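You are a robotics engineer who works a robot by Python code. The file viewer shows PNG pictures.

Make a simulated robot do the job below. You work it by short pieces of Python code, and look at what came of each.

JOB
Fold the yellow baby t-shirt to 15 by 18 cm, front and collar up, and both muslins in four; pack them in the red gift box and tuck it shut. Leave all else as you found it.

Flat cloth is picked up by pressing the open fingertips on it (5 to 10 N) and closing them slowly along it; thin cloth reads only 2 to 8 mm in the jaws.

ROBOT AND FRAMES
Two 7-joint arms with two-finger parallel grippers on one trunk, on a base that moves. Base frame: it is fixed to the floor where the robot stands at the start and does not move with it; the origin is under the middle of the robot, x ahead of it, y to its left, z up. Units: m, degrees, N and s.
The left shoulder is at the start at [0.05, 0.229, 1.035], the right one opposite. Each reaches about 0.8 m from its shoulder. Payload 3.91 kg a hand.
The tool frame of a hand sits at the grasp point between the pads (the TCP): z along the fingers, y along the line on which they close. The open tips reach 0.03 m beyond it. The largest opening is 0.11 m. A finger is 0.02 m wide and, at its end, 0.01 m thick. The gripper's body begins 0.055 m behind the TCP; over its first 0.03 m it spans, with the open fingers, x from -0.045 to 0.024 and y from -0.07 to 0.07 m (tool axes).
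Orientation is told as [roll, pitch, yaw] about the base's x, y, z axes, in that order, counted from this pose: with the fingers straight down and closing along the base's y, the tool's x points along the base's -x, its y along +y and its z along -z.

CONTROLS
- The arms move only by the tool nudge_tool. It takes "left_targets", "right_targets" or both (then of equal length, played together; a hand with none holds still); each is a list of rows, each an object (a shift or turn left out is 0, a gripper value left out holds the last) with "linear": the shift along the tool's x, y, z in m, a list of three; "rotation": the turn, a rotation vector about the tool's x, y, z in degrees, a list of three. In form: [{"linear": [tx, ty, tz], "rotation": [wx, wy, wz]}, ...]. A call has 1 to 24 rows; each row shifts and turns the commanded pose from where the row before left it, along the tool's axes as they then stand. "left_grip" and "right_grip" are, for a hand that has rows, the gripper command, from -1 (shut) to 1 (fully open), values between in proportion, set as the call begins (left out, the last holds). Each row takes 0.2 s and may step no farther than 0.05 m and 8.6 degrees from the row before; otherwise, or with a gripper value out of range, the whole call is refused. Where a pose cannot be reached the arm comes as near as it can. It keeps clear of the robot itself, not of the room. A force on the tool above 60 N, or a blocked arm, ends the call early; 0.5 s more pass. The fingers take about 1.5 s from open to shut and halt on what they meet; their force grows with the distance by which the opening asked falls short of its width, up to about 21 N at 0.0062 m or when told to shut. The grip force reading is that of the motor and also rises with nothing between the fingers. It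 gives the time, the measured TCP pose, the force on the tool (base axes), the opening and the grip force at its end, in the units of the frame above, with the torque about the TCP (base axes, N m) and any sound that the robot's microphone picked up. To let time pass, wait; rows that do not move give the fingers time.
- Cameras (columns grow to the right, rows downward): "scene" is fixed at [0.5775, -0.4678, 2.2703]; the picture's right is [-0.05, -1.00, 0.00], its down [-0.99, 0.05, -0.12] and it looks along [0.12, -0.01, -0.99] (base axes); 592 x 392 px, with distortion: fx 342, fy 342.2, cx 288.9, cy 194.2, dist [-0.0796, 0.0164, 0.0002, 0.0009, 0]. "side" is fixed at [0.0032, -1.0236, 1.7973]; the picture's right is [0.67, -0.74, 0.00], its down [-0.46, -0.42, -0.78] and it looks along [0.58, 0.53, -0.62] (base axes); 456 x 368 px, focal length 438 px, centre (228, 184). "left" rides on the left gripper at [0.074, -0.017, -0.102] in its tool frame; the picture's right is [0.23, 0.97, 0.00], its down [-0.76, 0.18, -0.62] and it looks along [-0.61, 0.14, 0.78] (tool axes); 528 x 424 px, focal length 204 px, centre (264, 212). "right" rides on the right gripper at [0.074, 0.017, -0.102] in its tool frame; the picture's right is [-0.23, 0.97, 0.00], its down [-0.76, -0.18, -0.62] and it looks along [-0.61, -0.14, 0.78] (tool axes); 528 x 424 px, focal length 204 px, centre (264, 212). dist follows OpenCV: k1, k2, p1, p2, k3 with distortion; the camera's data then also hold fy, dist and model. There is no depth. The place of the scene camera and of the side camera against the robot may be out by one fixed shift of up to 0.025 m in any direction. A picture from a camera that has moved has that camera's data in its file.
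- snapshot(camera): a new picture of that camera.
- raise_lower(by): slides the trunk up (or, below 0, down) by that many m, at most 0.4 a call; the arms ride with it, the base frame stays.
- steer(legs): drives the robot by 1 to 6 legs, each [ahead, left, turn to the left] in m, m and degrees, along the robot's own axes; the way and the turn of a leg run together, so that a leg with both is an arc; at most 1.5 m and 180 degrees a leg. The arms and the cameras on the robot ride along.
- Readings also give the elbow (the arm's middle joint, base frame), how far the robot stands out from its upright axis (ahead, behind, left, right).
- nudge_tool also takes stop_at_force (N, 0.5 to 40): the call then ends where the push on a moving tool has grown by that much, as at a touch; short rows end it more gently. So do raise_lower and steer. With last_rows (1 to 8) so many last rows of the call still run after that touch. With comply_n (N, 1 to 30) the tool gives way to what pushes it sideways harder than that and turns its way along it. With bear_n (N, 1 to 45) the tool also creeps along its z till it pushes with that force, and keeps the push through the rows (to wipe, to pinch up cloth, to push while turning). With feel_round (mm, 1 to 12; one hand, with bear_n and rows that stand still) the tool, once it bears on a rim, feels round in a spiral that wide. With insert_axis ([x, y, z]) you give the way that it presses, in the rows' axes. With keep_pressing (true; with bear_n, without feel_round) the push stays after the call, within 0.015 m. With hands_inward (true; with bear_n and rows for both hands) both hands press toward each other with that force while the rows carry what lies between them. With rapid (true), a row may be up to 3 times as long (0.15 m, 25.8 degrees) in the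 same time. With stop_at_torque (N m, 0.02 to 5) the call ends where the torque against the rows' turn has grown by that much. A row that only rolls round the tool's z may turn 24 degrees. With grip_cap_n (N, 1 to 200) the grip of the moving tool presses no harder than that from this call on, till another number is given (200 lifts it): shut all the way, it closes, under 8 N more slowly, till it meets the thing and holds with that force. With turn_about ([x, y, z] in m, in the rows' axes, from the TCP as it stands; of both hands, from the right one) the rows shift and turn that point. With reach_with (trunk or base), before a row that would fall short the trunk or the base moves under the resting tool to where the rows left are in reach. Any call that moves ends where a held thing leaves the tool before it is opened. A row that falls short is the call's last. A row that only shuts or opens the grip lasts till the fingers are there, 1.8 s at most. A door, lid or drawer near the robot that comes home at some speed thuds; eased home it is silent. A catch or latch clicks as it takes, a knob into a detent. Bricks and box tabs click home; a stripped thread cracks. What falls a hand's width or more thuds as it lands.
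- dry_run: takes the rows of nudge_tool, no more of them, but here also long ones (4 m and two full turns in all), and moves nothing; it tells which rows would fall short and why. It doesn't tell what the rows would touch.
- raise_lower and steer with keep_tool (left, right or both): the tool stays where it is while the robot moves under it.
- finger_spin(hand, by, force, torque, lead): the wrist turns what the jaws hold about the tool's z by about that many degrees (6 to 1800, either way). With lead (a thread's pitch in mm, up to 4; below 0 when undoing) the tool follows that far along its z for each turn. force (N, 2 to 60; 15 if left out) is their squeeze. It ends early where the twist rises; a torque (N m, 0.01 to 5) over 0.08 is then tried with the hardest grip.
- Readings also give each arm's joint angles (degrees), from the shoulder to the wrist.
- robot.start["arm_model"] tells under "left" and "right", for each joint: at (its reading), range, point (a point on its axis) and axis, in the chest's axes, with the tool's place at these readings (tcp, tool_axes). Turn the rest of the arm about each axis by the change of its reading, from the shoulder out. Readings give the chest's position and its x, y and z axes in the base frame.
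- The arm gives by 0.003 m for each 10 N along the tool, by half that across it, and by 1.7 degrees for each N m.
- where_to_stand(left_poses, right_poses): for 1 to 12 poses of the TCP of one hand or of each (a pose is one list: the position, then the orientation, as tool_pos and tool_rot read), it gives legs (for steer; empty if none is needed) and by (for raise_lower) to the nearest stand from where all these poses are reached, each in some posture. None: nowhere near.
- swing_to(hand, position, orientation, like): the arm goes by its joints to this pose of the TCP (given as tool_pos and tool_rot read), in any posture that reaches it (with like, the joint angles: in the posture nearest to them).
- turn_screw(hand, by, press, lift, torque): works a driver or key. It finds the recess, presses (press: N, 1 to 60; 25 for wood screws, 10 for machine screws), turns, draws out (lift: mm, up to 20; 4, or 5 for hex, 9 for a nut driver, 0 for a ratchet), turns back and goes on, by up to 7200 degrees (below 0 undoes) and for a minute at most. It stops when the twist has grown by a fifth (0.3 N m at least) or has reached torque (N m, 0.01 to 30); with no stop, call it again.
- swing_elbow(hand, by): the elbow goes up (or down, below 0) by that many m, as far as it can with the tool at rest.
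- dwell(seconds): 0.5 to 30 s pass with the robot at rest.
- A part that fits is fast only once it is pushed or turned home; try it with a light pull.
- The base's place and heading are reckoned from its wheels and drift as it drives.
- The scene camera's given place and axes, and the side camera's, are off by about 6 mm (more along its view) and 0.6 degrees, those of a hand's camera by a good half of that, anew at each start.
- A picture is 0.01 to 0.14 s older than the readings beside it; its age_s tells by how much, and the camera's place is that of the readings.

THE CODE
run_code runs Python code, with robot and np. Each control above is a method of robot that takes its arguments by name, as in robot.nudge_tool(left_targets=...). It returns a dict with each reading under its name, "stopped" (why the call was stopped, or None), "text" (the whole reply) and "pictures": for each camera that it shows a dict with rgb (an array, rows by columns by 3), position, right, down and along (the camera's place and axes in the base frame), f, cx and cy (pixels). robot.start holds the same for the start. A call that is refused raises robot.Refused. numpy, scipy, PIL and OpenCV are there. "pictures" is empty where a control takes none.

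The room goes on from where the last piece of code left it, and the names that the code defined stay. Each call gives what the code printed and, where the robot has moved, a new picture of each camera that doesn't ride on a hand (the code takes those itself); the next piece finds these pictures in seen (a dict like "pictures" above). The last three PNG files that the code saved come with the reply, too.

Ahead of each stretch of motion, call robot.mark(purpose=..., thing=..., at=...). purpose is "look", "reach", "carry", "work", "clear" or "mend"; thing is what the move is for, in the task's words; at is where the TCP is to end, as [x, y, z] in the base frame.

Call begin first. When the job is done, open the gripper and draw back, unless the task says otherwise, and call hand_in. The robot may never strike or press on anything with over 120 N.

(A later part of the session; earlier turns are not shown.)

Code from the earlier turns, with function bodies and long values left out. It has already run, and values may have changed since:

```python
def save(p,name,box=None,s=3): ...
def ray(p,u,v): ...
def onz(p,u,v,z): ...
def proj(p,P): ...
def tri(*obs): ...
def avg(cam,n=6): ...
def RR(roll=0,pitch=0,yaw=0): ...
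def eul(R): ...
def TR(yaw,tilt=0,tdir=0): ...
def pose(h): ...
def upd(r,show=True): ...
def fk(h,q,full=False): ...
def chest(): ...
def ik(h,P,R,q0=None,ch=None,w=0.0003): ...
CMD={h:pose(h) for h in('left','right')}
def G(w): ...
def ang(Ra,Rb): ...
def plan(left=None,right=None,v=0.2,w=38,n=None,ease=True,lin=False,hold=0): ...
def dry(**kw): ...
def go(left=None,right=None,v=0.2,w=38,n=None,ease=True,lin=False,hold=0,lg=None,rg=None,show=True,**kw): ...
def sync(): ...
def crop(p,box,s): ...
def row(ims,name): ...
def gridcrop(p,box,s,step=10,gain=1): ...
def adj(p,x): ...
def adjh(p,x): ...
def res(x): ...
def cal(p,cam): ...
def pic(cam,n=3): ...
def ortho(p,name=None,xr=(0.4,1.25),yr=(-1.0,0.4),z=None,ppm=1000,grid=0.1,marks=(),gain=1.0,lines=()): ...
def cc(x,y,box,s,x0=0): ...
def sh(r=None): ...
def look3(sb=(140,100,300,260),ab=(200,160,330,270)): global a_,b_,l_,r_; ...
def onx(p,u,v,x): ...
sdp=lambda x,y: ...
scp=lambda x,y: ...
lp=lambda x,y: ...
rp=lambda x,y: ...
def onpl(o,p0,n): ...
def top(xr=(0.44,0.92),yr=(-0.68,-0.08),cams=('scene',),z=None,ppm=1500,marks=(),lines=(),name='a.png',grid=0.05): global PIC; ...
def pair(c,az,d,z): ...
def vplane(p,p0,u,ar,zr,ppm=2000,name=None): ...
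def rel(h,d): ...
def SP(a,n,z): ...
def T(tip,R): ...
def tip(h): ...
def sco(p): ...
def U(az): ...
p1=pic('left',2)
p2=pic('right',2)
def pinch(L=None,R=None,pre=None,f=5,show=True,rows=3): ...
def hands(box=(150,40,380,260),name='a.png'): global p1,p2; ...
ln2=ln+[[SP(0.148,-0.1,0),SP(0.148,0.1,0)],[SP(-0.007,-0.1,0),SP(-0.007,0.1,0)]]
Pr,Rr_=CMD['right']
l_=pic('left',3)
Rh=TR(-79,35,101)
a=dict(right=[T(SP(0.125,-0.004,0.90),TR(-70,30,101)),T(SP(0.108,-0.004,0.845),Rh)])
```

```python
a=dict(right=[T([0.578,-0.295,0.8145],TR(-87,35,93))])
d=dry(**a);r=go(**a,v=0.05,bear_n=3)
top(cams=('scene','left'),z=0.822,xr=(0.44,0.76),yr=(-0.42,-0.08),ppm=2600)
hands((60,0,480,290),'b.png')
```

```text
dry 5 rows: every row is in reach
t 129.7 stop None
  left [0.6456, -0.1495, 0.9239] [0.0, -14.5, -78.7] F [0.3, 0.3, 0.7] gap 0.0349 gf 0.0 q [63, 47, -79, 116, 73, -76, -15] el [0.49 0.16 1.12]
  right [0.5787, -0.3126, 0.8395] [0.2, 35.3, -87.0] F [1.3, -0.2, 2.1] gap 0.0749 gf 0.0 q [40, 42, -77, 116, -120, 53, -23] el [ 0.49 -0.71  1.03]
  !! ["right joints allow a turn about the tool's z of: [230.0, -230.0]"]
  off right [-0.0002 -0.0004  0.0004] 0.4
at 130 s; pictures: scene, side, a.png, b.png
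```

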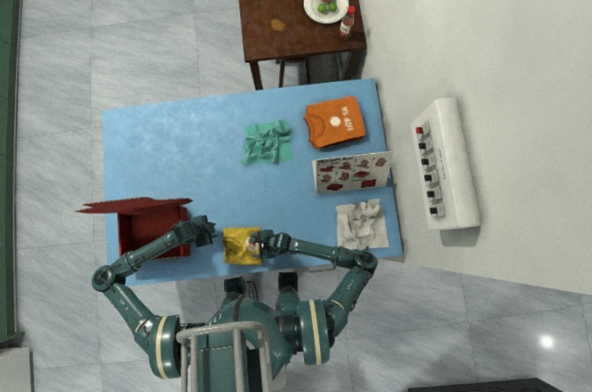

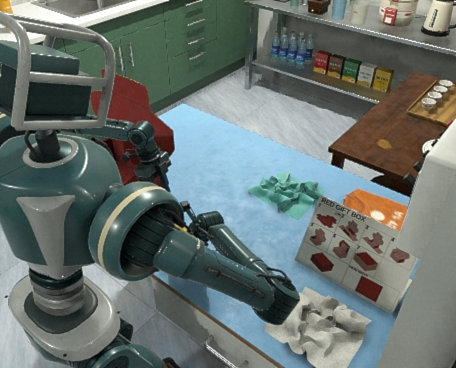

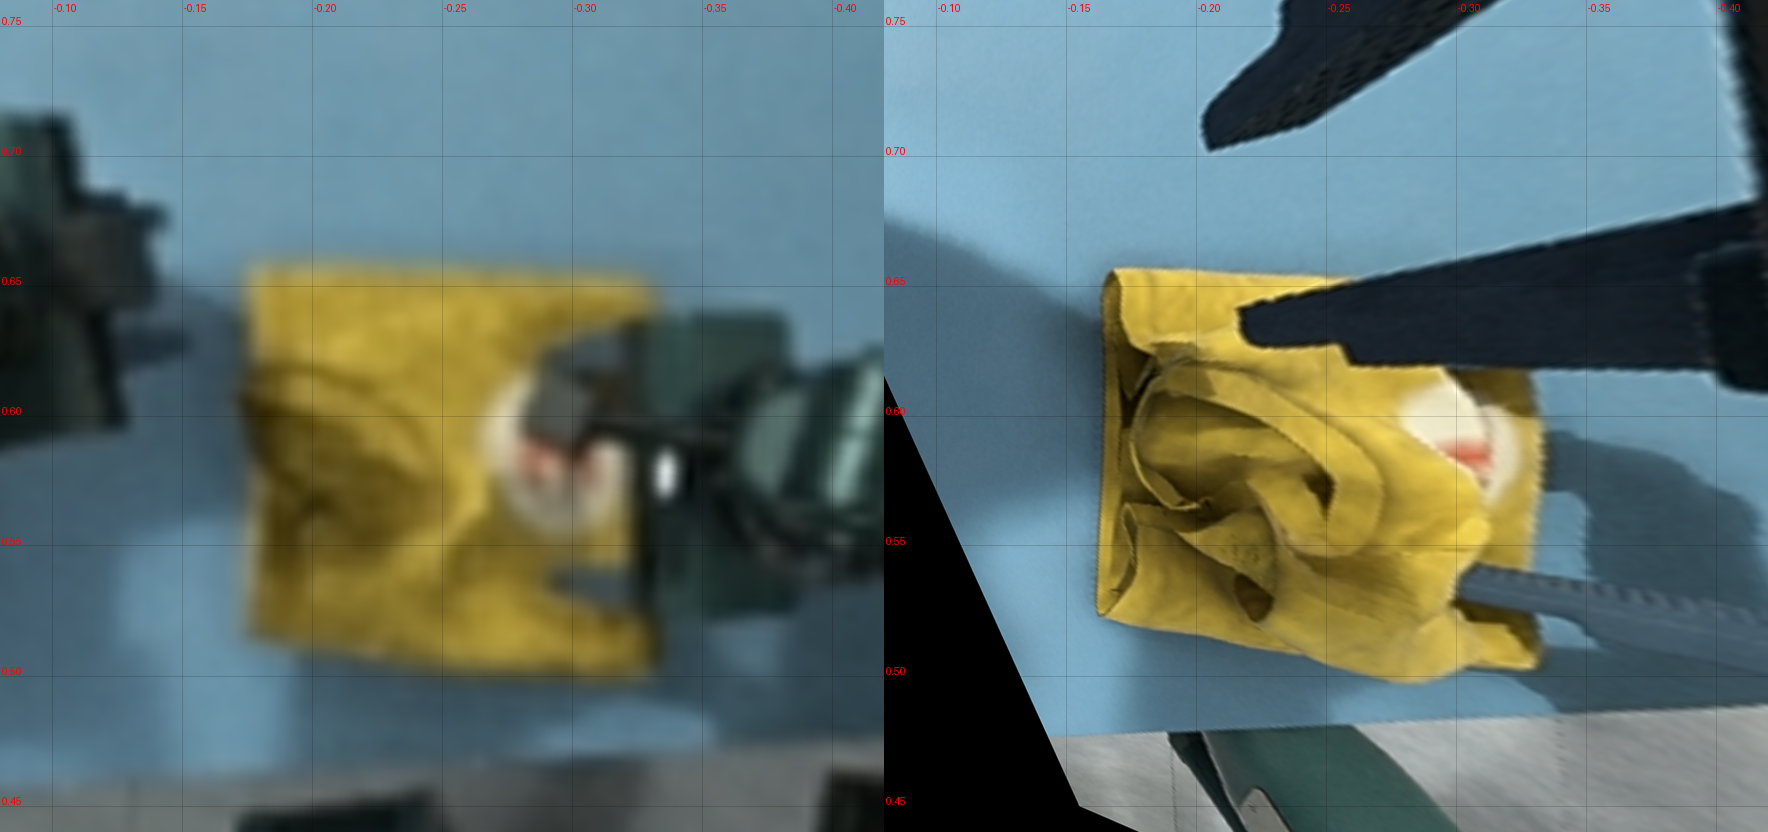

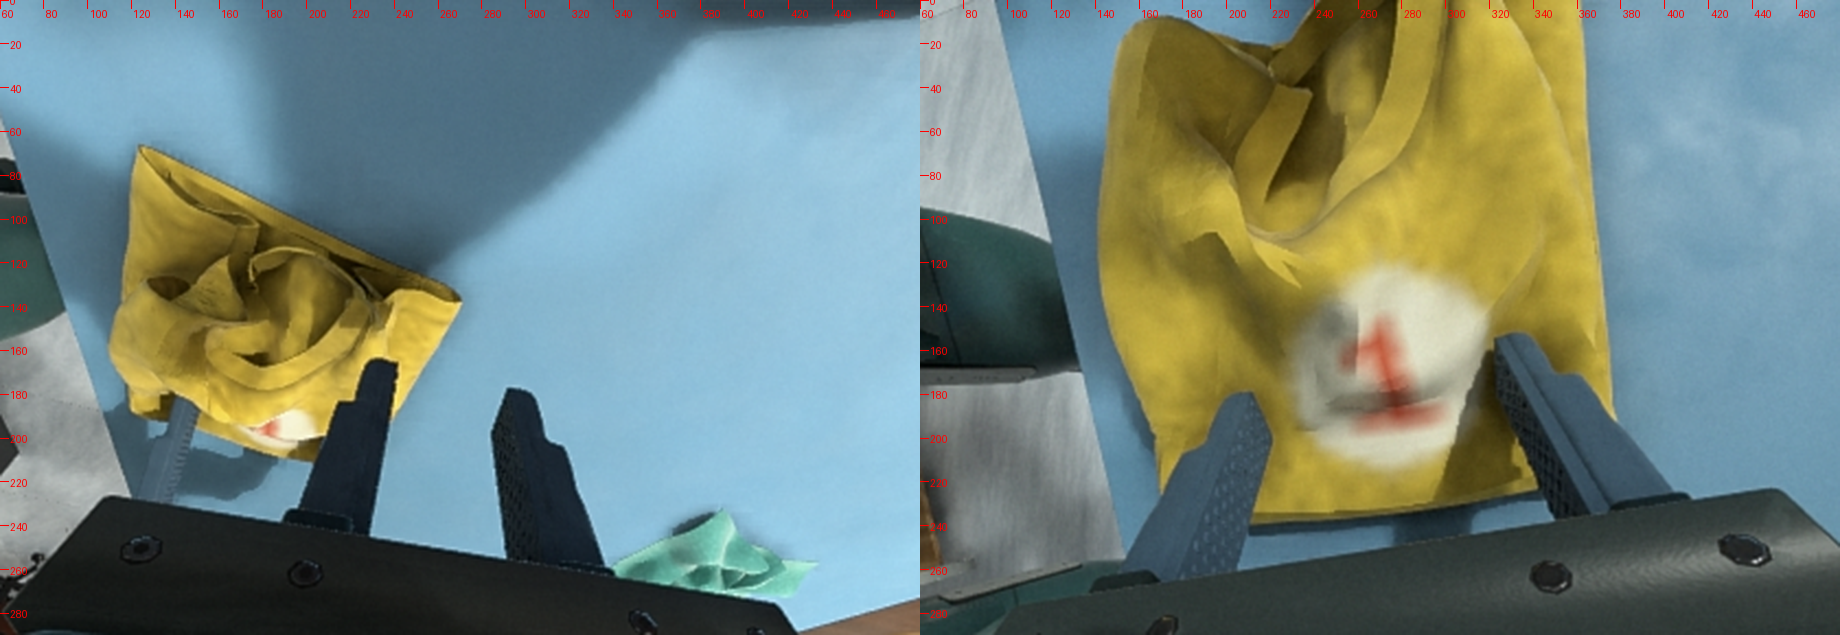

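```python
la=p1;ra=p2
robot.mark(purpose='reach',thing='yellow baby t-shirt',at=[0.54,-0.20,0.85])
a=dict(left=[([0.565,-0.135,0.90],TR(-90,15,-90))])
d=dry(**a);r=go(**a,v=0.12,lg=0.05)
lb=pic('left',3)
row([gridcrop(la,(100,55,280,215),5,10,1.2),gridcrop(lb,(170,110,370,270),5,10,1.2)],'a.png')
```

```text
dry 4 rows: every row is in reach
t 131.3 stop None
  left [0.5645, -0.1347, 0.9007] [0.3, -15.1, -90.0] F [0.4, 0.4, 0.7] gap 0.05 gf 0.0 q [57, 56, -83, 130, 68, -72, -20] el [0.45 0.19 1.11]
  right [0.5784, -0.3127, 0.8395] [0.2, 35.3, -87.1] F [1.5, -0.1, 2.3] gap 0.0749 gf 0.0 q [40, 42, -77, 116, -120, 53, -23] el [ 0.49 -0.71  1.03]
  !! ["left joints allow a turn about the tool's z of: [150.0, -200.0]"]
at 132 s; pictures: scene, side, a.png
```

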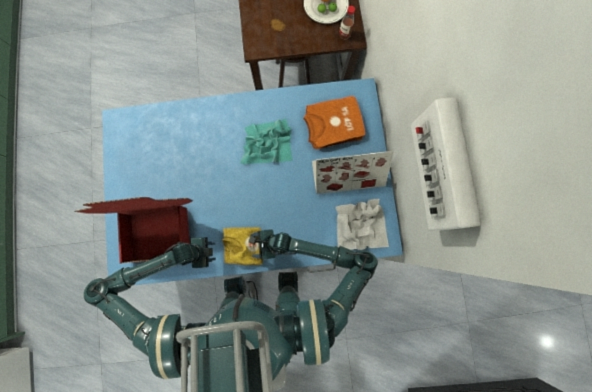

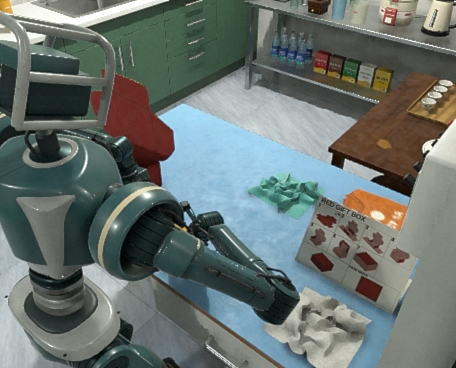

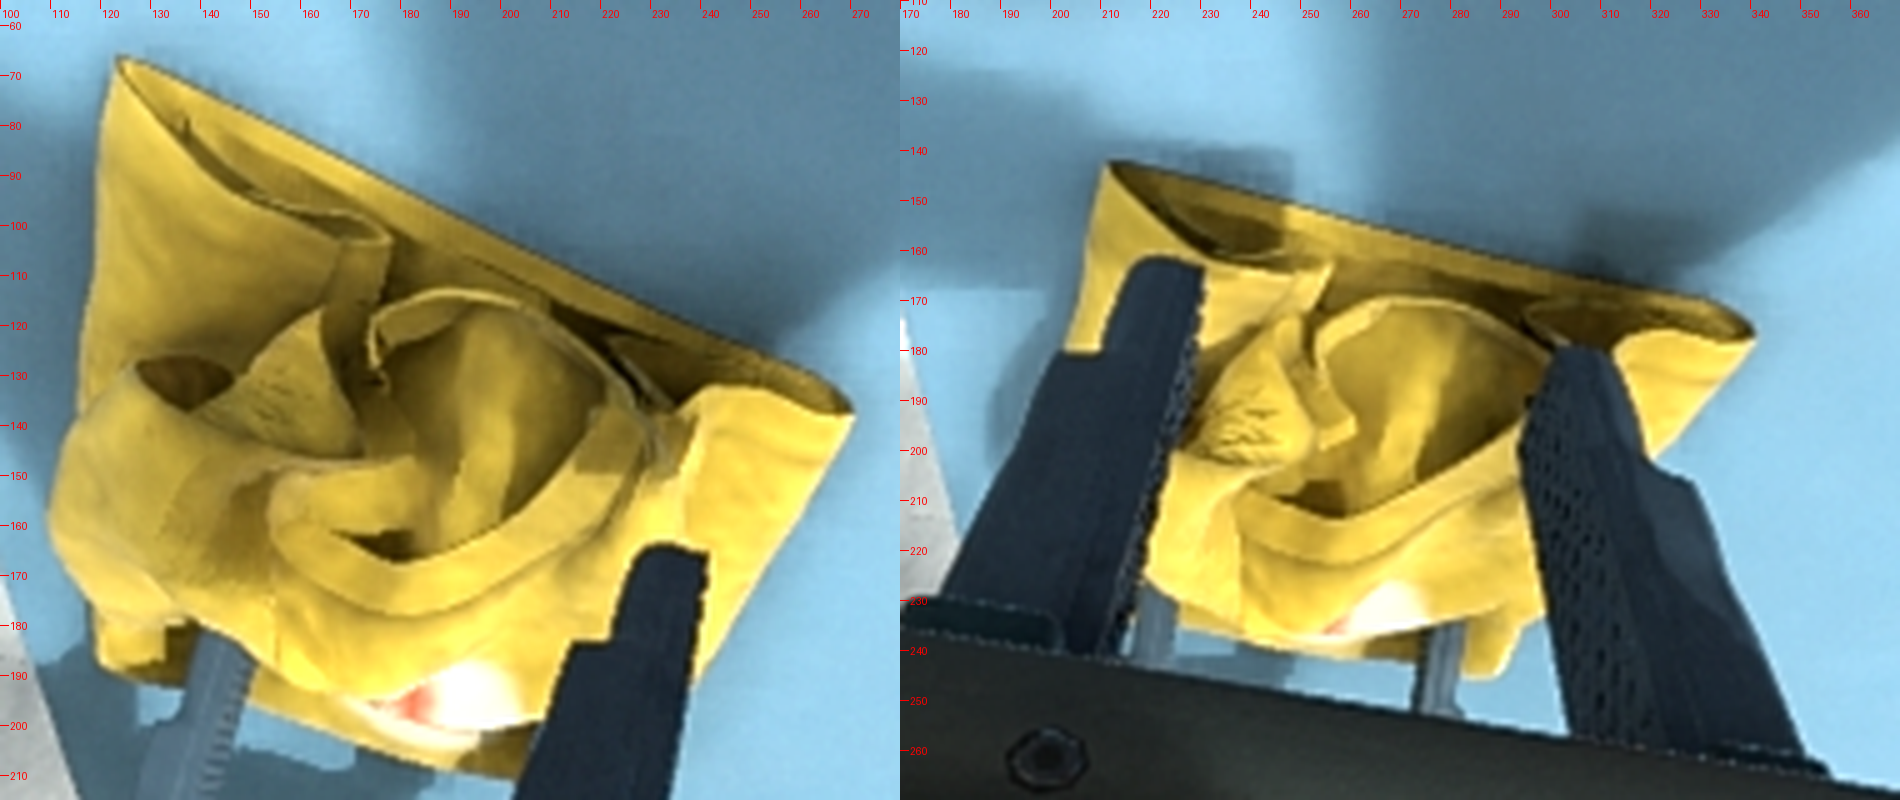

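```python
A_=lambda x,y:(la,*cc(x,y,(100,55),5));B_=lambda x,y:(lb,*cc(x,y,(170,110),5,900))
for n,o in {'hem near':[A_(118,58),B_(1108,162)],'hem far':[A_(853,415),B_(1755,338)],'flap tip':[A_(390,235),B_(1333,265)],'point':[A_(322,310),B_(1292,315)],'band end':[A_(412,456),B_(1355,432)],'backcollar mid':[A_(470,290),B_(1400,298)],'front bottom':[A_(410,562),B_(1335,520)],'back band near':[A_(370,330),B_(1318,345)]}.items(): print(n,tri(*o))
for z in (0.83,0.84,0.85,0.86): print(z,onz(*A_(135,368),z).round(3),onz(*A_(235,372),z).round(3),onz(*A_(605,405),z).round(3),onz(ra,165,10,z).round(3),onz(ra,145,40,z).round(3))
row([gridcrop(ra,(120,0,400,240),4,10,1.2)],'a.png')
```

```text
hem near (array([ 0.5139, -0.1738,  0.8032]), [0.0004, 0.0004])
hem far (array([ 0.6589, -0.1767,  0.8094]), [0.0007, 0.0007])
flap tip (array([ 0.5631, -0.1796,  0.812 ]), [0.0008, 0.0008])
point (array([ 0.5556, -0.193 ,  0.819 ]), [0.002, 0.002])
band end (array([ 0.5759, -0.215 ,  0.8269]), [0.0001, 0.0001])
backcollar mid (array([ 0.5788, -0.1831,  0.8135]), [0.0011, 0.0011])
front bottom (array([ 0.5783, -0.2449,  0.8295]), [0.0013, 0.0013])
back band near (array([ 0.5634, -0.1947,  0.821 ]), [0.0008, 0.0008])
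0.83 [ 0.524 -0.216  0.83 ] [ 0.543 -0.208  0.83 ] [ 0.61  -0.183  0.83 ] [ 0.529 -0.183  0.83 ] [ 0.512 -0.198  0.83 ]
0.84 [ 0.529 -0.207  0.84 ] [ 0.547 -0.2    0.84 ] [ 0.61  -0.176  0.84 ] [ 0.534 -0.193  0.84 ] [ 0.518 -0.206  0.84 ]
0.85 [ 0.534 -0.198  0.85 ] [ 0.55  -0.191  0.85 ] [ 0.61  -0.169  0.85 ] [ 0.538 -0.203  0.85 ] [ 0.524 -0.215  0.85 ]
0.86 [ 0.539 -0.189  0.86 ] [ 0.554 -0.182  0.86 ] [ 0.61  -0.162  0.86 ] [ 0.543 -0.213  0.86 ] [ 0.53  -0.224  0.86 ]
at 132 s; pictures: a.png
```

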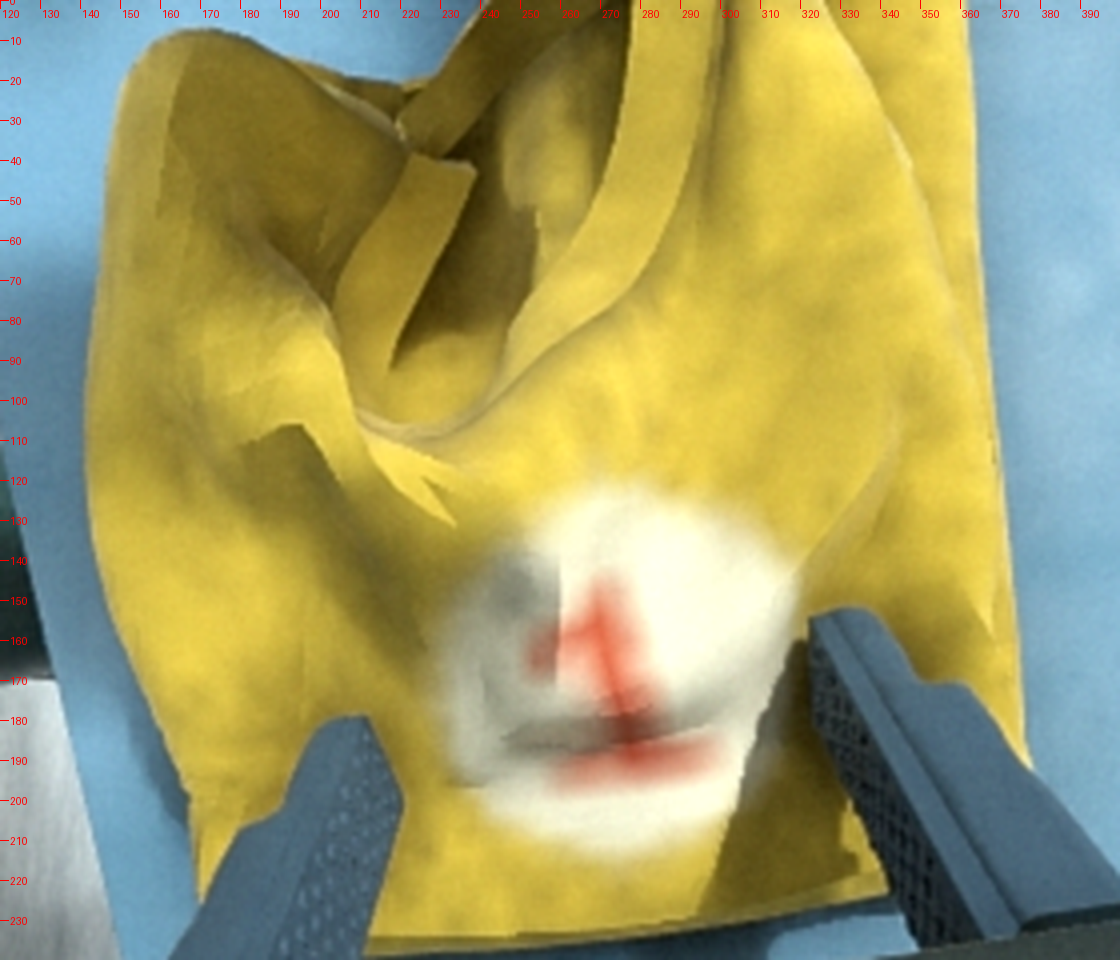

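```python
Rn=TR(-90,12,-90)
a=dict(left=[T([0.566,-0.198,0.86],Rn),T([0.566,-0.204,0.817],Rn)])
d=dry(**a);go(**a,v=0.07,lg=0.036,show=False)
pa=pic('left',2)
r=go(left=[CMD['left'][0]],n=1,lg=0)
pb=pic('left',2);row([gridcrop(pa,(150,60,380,270),4,20,1.2),gridcrop(pb,(150,60,380,270),4,20,1.2)],'a.png')
```

```text
dry 4 rows: every row is in reach
t 135.0 stop None
  left [0.5659, -0.1982, 0.8462] [-0.2, -12.1, -89.9] F [0.3, 0.4, 0.8] gap 0.0018 gf 21.3 q [54, 40, -89, 120, 58, -73, -12] el [0.49 0.13 1.07]
  right [0.5784, -0.3126, 0.8395] [0.2, 35.3, -87.1] F [1.4, -0.1, 2.2] gap 0.0749 gf 0.2 q [40, 42, -77, 116, -120, 53, -23] el [ 0.49 -0.71  1.03]
  !! ["left joints allow a turn about the tool's z of: [190.0, -230.0]"]
at 136 s; pictures: scene, side, a.png
```

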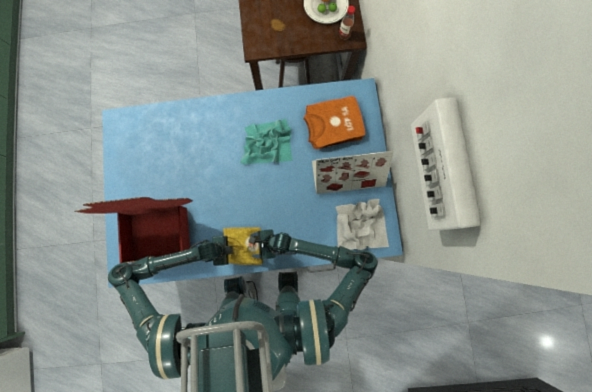

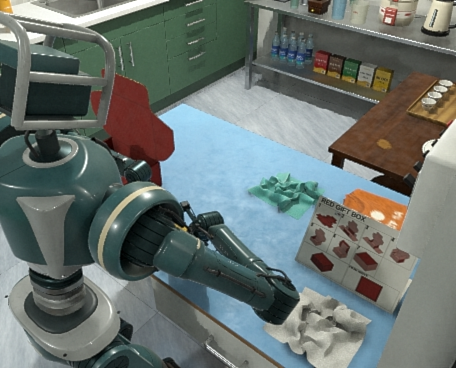

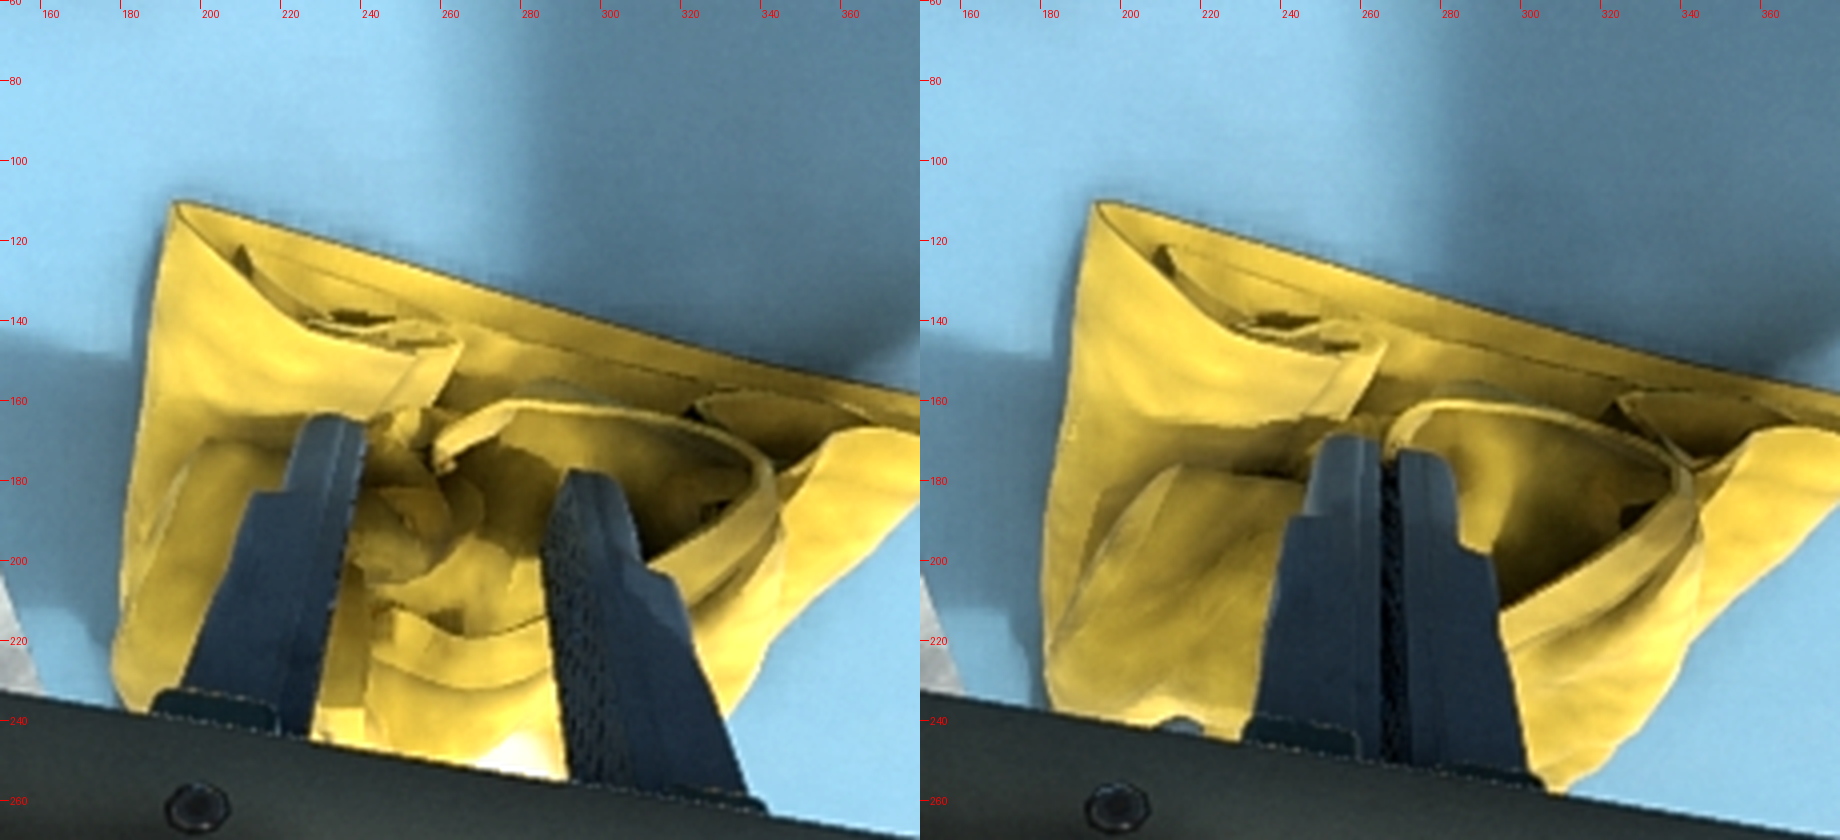

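```python
robot.mark(purpose='work',thing='yellow baby t-shirt',at=[0.543,-0.146,0.85])
r=go(left=[T([0.556,-0.185,0.835],Rn),T([0.543,-0.152,0.824],TR(-90,18,-90))],v=0.05)
hands((100,0,440,290))
top(cams=('scene',),z=0.822,xr=(0.46,0.72),yr=(-0.40,-0.08),ppm=2600,name='b.png')
```

```text
t 138.4 stop None
  left [0.5429, -0.1439, 0.8531] [0.0, -17.9, -90.0] F [1.1, -2.6, 1.1] gap 0.0018 gf 20.8 q [51, 56, -88, 128, 60, -63, -20] el [0.44 0.19 1.1 ]
  right [0.5776, -0.312, 0.8395] [0.1, 35.5, -87.0] F [0.2, 1.7, 1.8] gap 0.0749 gf 0.1 q [39, 42, -78, 116, -120, 52, -23] el [ 0.49 -0.71  1.03]
  !! ["left joints allow a turn about the tool's z of: [160.0, -240.0]"]
at 139 s; pictures: scene, side, a.png, b.png
```

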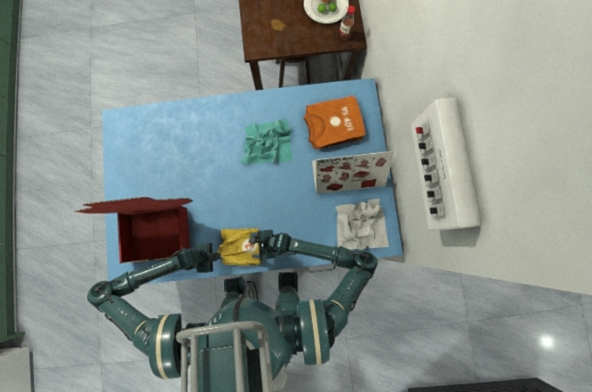

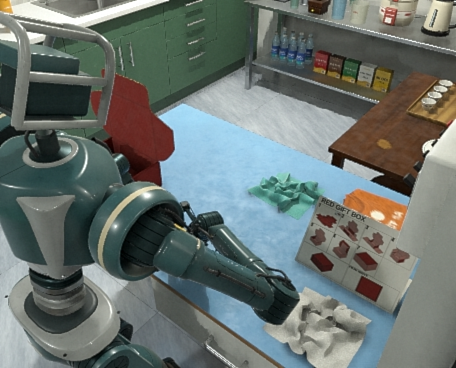

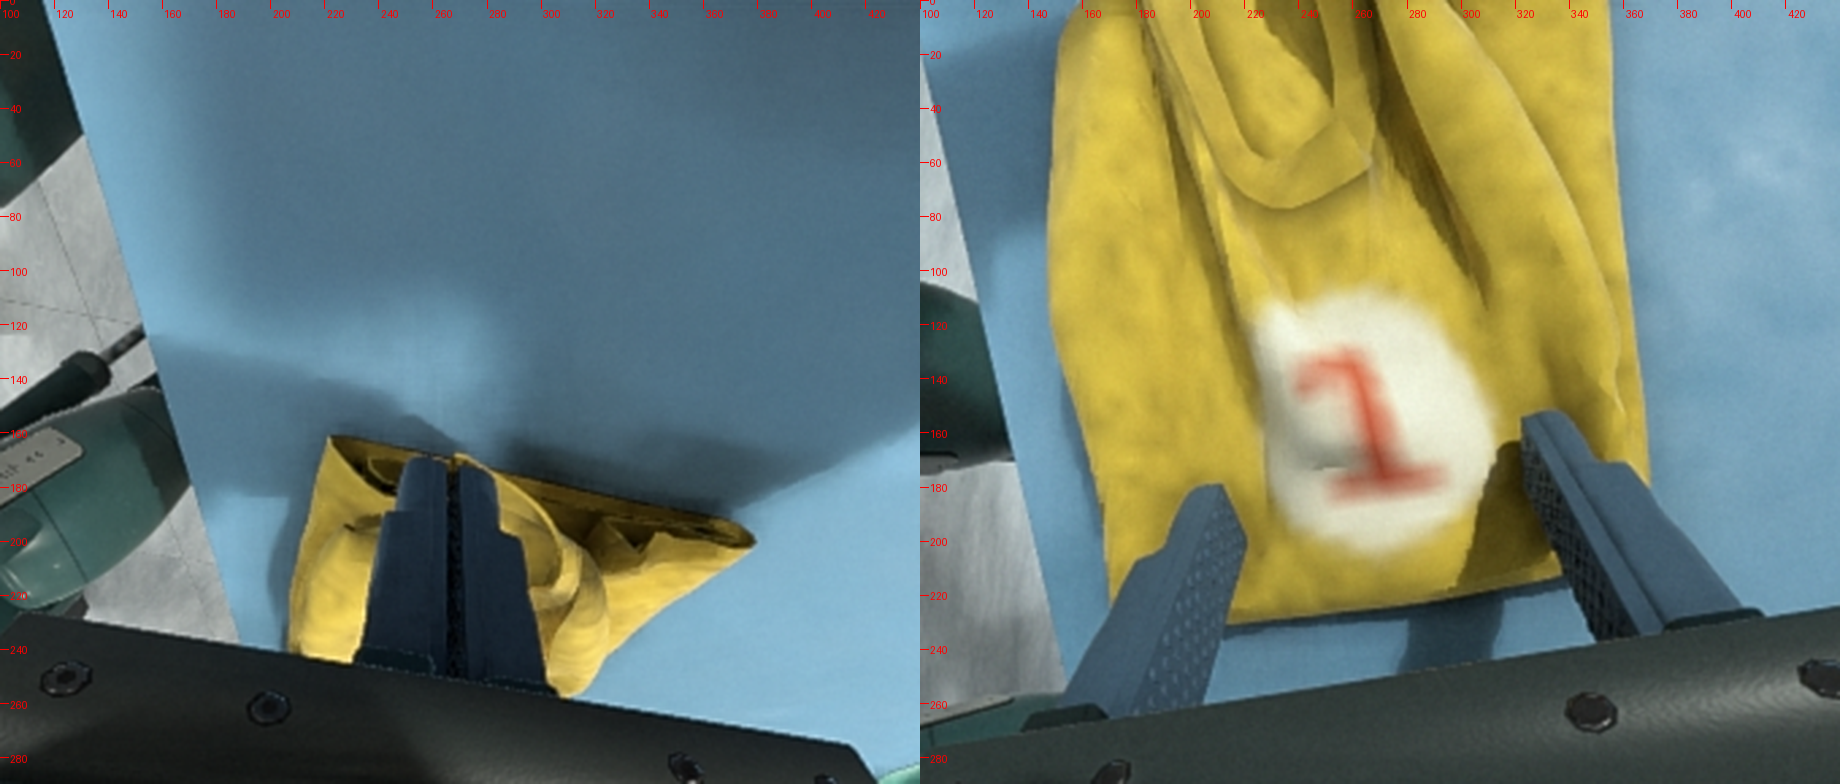

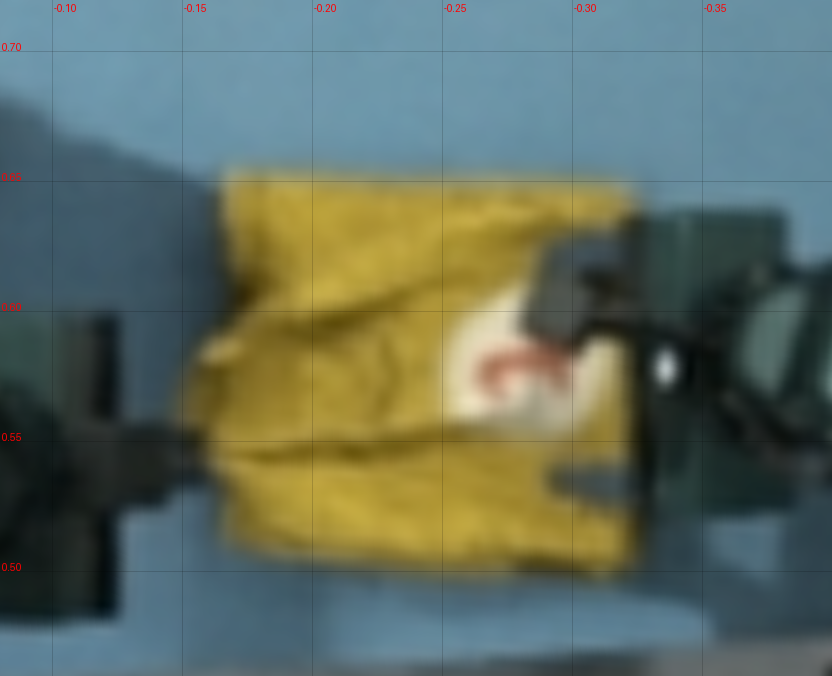

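```python
go(left=[T([0.540,-0.155,0.812],TR(-90,18,-90))],v=0.05,show=False)
go(left=[CMD['left'][0]],n=1,hold=1,lg=0.018,show=False)
robot.mark(purpose='reach',thing='yellow baby t-shirt',at=[0.59,-0.16,0.85])
r=go(left=[T([0.545,-0.135,0.85],TR(-90,15,-90)),T([0.585,-0.125,0.875],TR(-90,10,-90))],v=0.08,lg=0.04)
lc=pic('left',3);rc=pic('right',2)
row([gridcrop(lc,(170,110,370,270),5,10,1.2),gridcrop(rc,(120,0,400,240),3.3,10,1.1)],'a.png')
top(cams=('scene',),z=0.822,xr=(0.46,0.72),yr=(-0.40,-0.08),ppm=2600,name='b.png')
```

```text
t 142.3 stop None
  left [0.5849, -0.1203, 0.9045] [-0.3, -9.8, -90.0] F [0.4, 0.3, 0.4] gap 0.04 gf 0.1 q [60, 54, -83, 126, 70, -77, -22] el [0.46 0.18 1.12]
  right [0.5785, -0.3125, 0.8395] [0.2, 35.3, -87.0] F [-0.2, -0.2, 1.2] gap 0.0749 gf 0.0 q [40, 42, -77, 116, -120, 53, -23] el [ 0.49 -0.71  1.03]
  !! ["left joints allow a turn about the tool's z of: [150.0, -200.0]"]
at 142 s; pictures: scene, side, a.png, b.png
```

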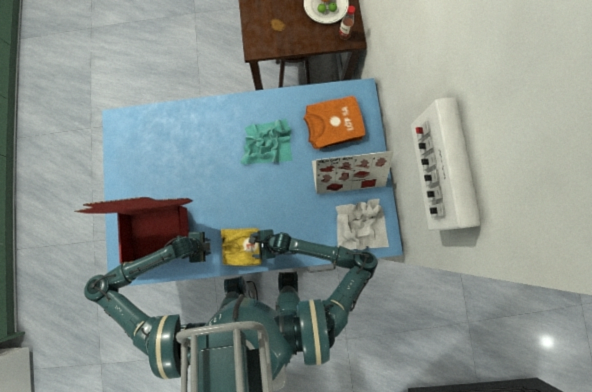

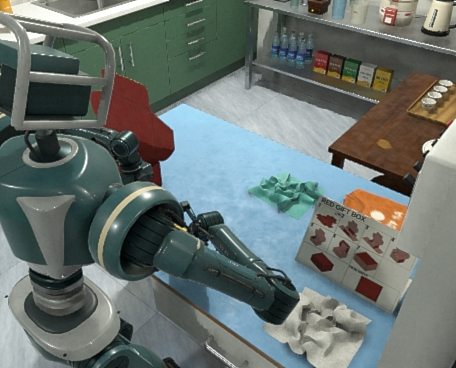

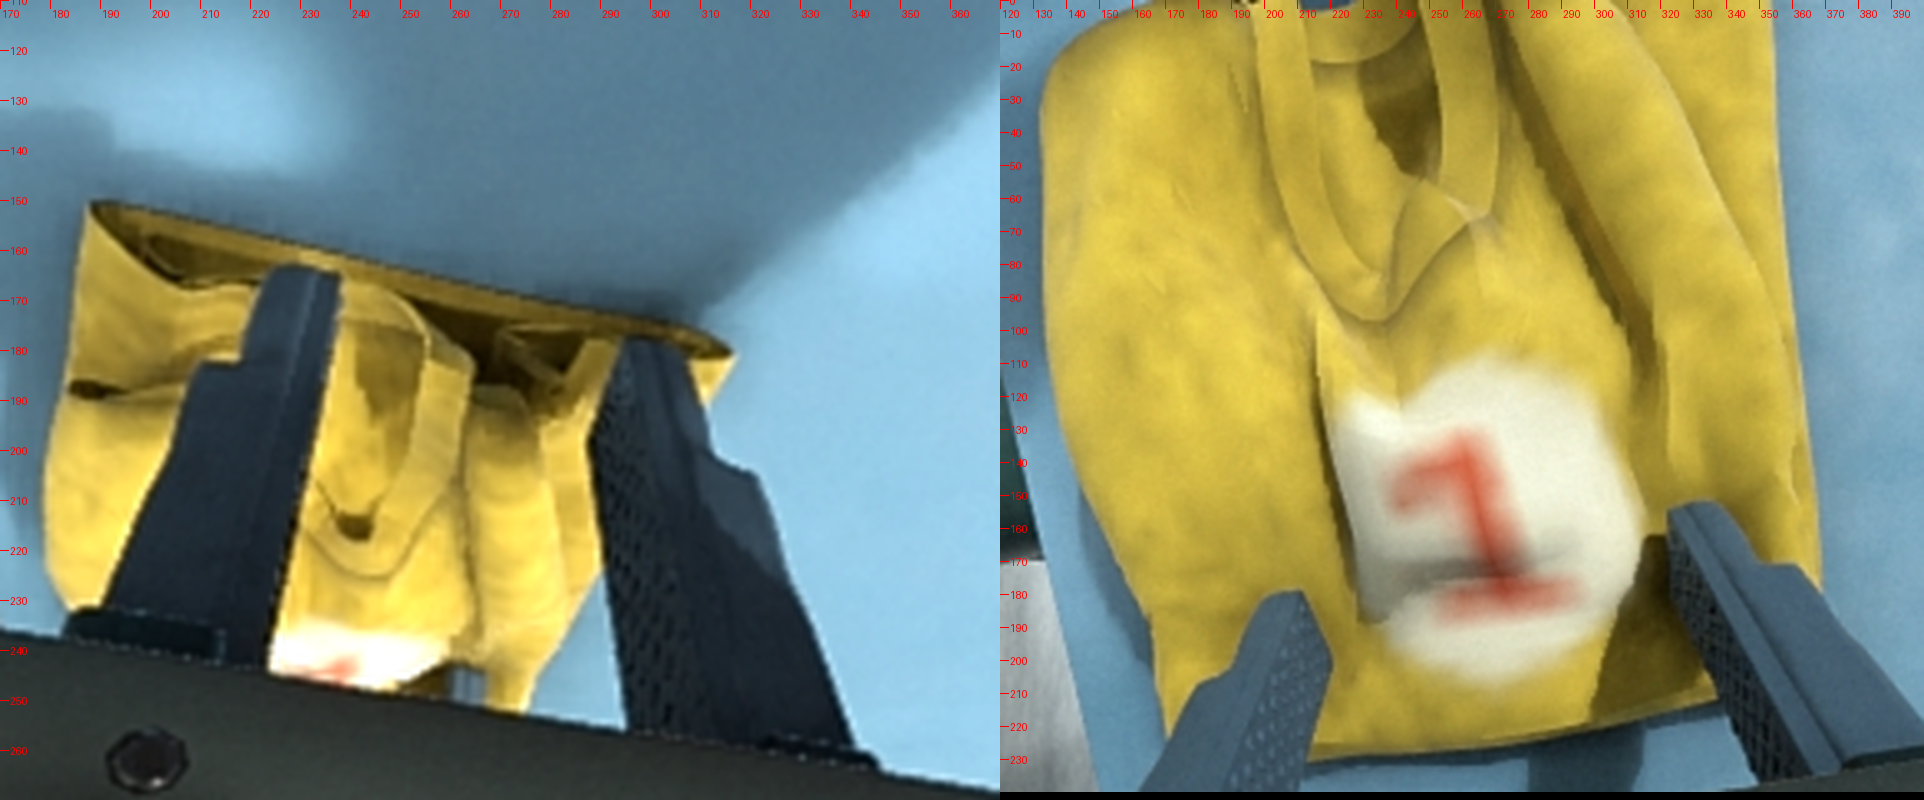

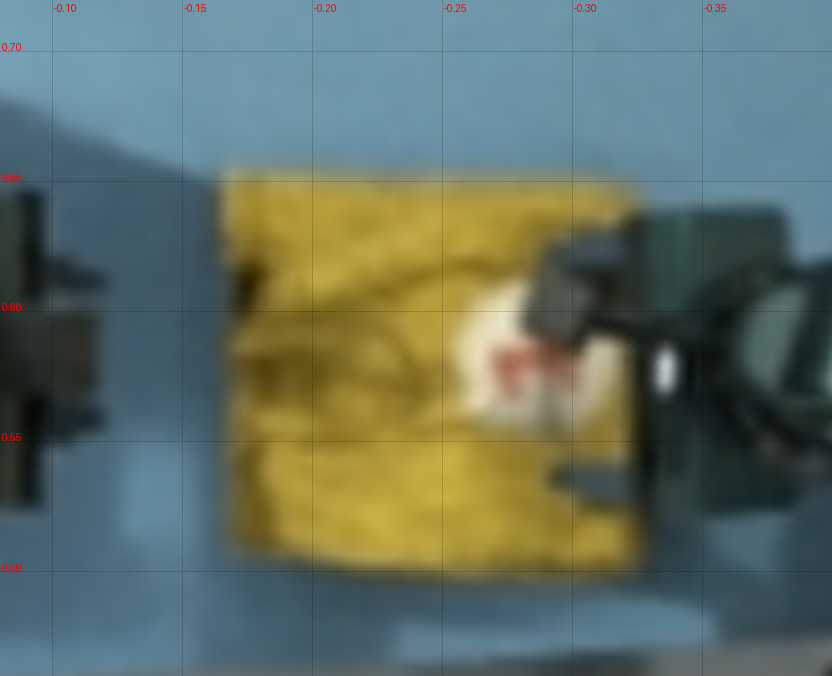

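```python
def TL(yaw,ax=0,ay=0):
    """wrist leaned by ax toward +x and ay toward +y"""
    v=-np.array([np.tan(np.radians(ax)),np.tan(np.radians(ay))]);t=np.degrees(np.arctan(np.linalg.norm(v)))
    return TR(yaw,t,np.degrees(np.arctan2(v[1],v[0])))
robot.mark(purpose='reach',thing='yellow baby t-shirt',at=[0.60,-0.185,0.845])
RL=TL(-90,-20,15);RRr=TL(-90,22,-20)
a=dict(left=[T([0.54,-0.14,0.885],TL(-90,-8,12)),T([0.505,-0.185,0.875],RL)],right=[T([0.585,-0.29,0.87],TL(-88,5,-32)),T([0.605,-0.19,0.885],RRr)])
d=dry(**a)
if 'every row' in d['text']:
    r=go(**a,v=0.10,lg=0.04,rg=0.036)
    hands((120,40,400,280))
    top(cams=('scene',),z=0.822,xr=(0.46,0.72),yr=(-0.40,-0.08),ppm=2600,name='b.png')
```

```text
dry 6 rows: left hand would fall short: row 4, 5 (row 4: joint 4 at its end (1 is at the shoulder); short by 0.021 m and 4.0 degrees; the last pose is in reach with the trunk moved by 0.05 m; with reach_with the robot looks for a place from which the rows are in reach)
at 142 s; pictures: scene, side
```

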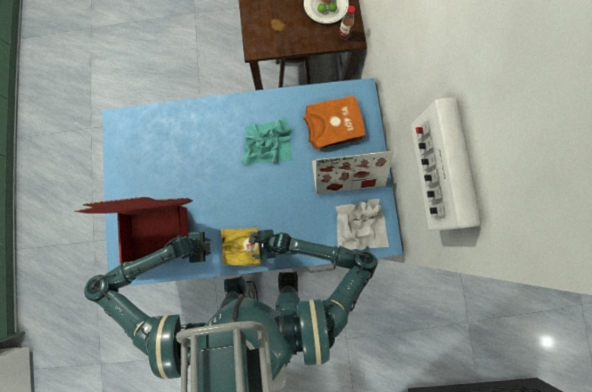

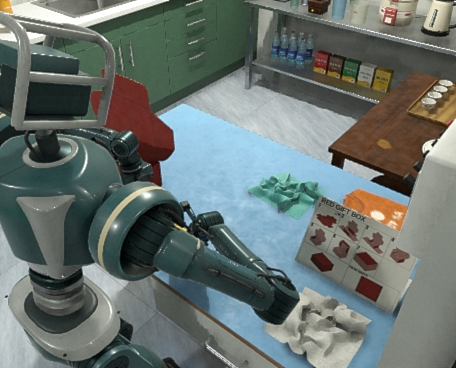

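```python
RL=TL(-90,-10,12);RRr=TL(-90,28,-22)
a=dict(left=[T([0.54,-0.14,0.88],TL(-90,-5,12)),T([0.507,-0.19,0.87],RL),T([0.509,-0.2,0.817],RL),T([0.507,-0.2,0.885],RL),T([0.505,-0.15,0.85],RL),T([0.505,-0.145,0.815],RL)],
       right=[T([0.585,-0.29,0.87],TL(-88,5,-32)),T([0.605,-0.19,0.88],RRr),T([0.593,-0.18,0.817],RRr),T([0.625,-0.18,0.885],RRr),T([0.63,-0.13,0.85],RRr),T([0.63,-0.125,0.815],RRr)])
d=dry(**a)
```

```text
dry 12 rows: left hand would fall short: row 10 (row 10: joint 4 at its end (1 is at the shoulder); short by 0.025 m and 0.0 degrees; another posture of the arm reaches the last pose; with reach_with the robot looks for a place from which the rows are in reach)
at 142 s; pictures: scene, side
```

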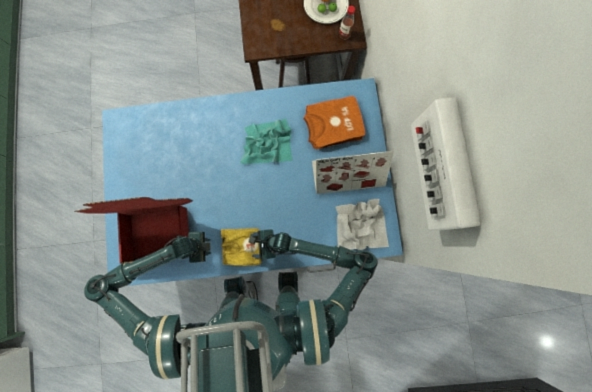

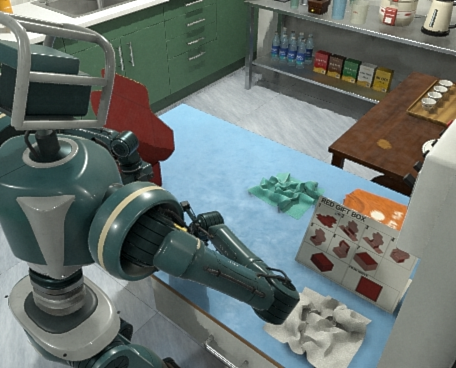

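```python
upd(robot.raise_lower(by=0.05),False);sync()
RL=TL(-90,-14,12);RRr=TL(-90,26,-22)
a=dict(left=[T([0.54,-0.15,0.90],TL(-90,-5,12)),T([0.507,-0.19,0.87],RL),T([0.509,-0.2,0.817],RL),T([0.507,-0.2,0.885],RL),T([0.505,-0.15,0.85],RL),T([0.505,-0.145,0.815],RL)],
       right=[T([0.595,-0.25,0.885],TL(-88,12,-28)),T([0.605,-0.19,0.875],RRr),T([0.593,-0.18,0.817],RRr),T([0.625,-0.18,0.885],RRr),T([0.63,-0.13,0.85],RRr),T([0.63,-0.125,0.815],RRr)])
d=dry(**a)
if 'every row' in d['text']:
    r=go(left=a['left'][:2],right=a['right'][:2],v=0.10,lg=0.04,rg=0.036)
    hands((120,40,400,280))
    top(cams=('scene',),z=0.822,xr=(0.46,0.72),yr=(-0.40,-0.08),ppm=2600,name='b.png')
```

```text
dry 11 rows: every row is in reach
t 145.6 stop None
  left [0.4994, -0.184, 0.8996] [14.1, -11.8, -91.6] F [-0.4, 0.2, 1.0] gap 0.04 gf 0.0 q [44, 47, -95, 138, 26, -78, 2] el [0.44 0.15 1.1 ]
  right [0.6185, -0.2001, 0.9019] [-26.0, 19.8, -94.6] F [-0.2, -0.5, -0.3] gap 0.036 gf 0.1 q [54, 9, -78, 79, -95, 78, -25] el [ 0.58 -0.54  1.08]
  !! ["left joints allow a turn about the tool's z of: [220.0, -230.0]", "right joints allow a turn about the tool's z of: [200.0, -140.0]"]
at 146 s; pictures: scene, side, a.png, b.png
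```

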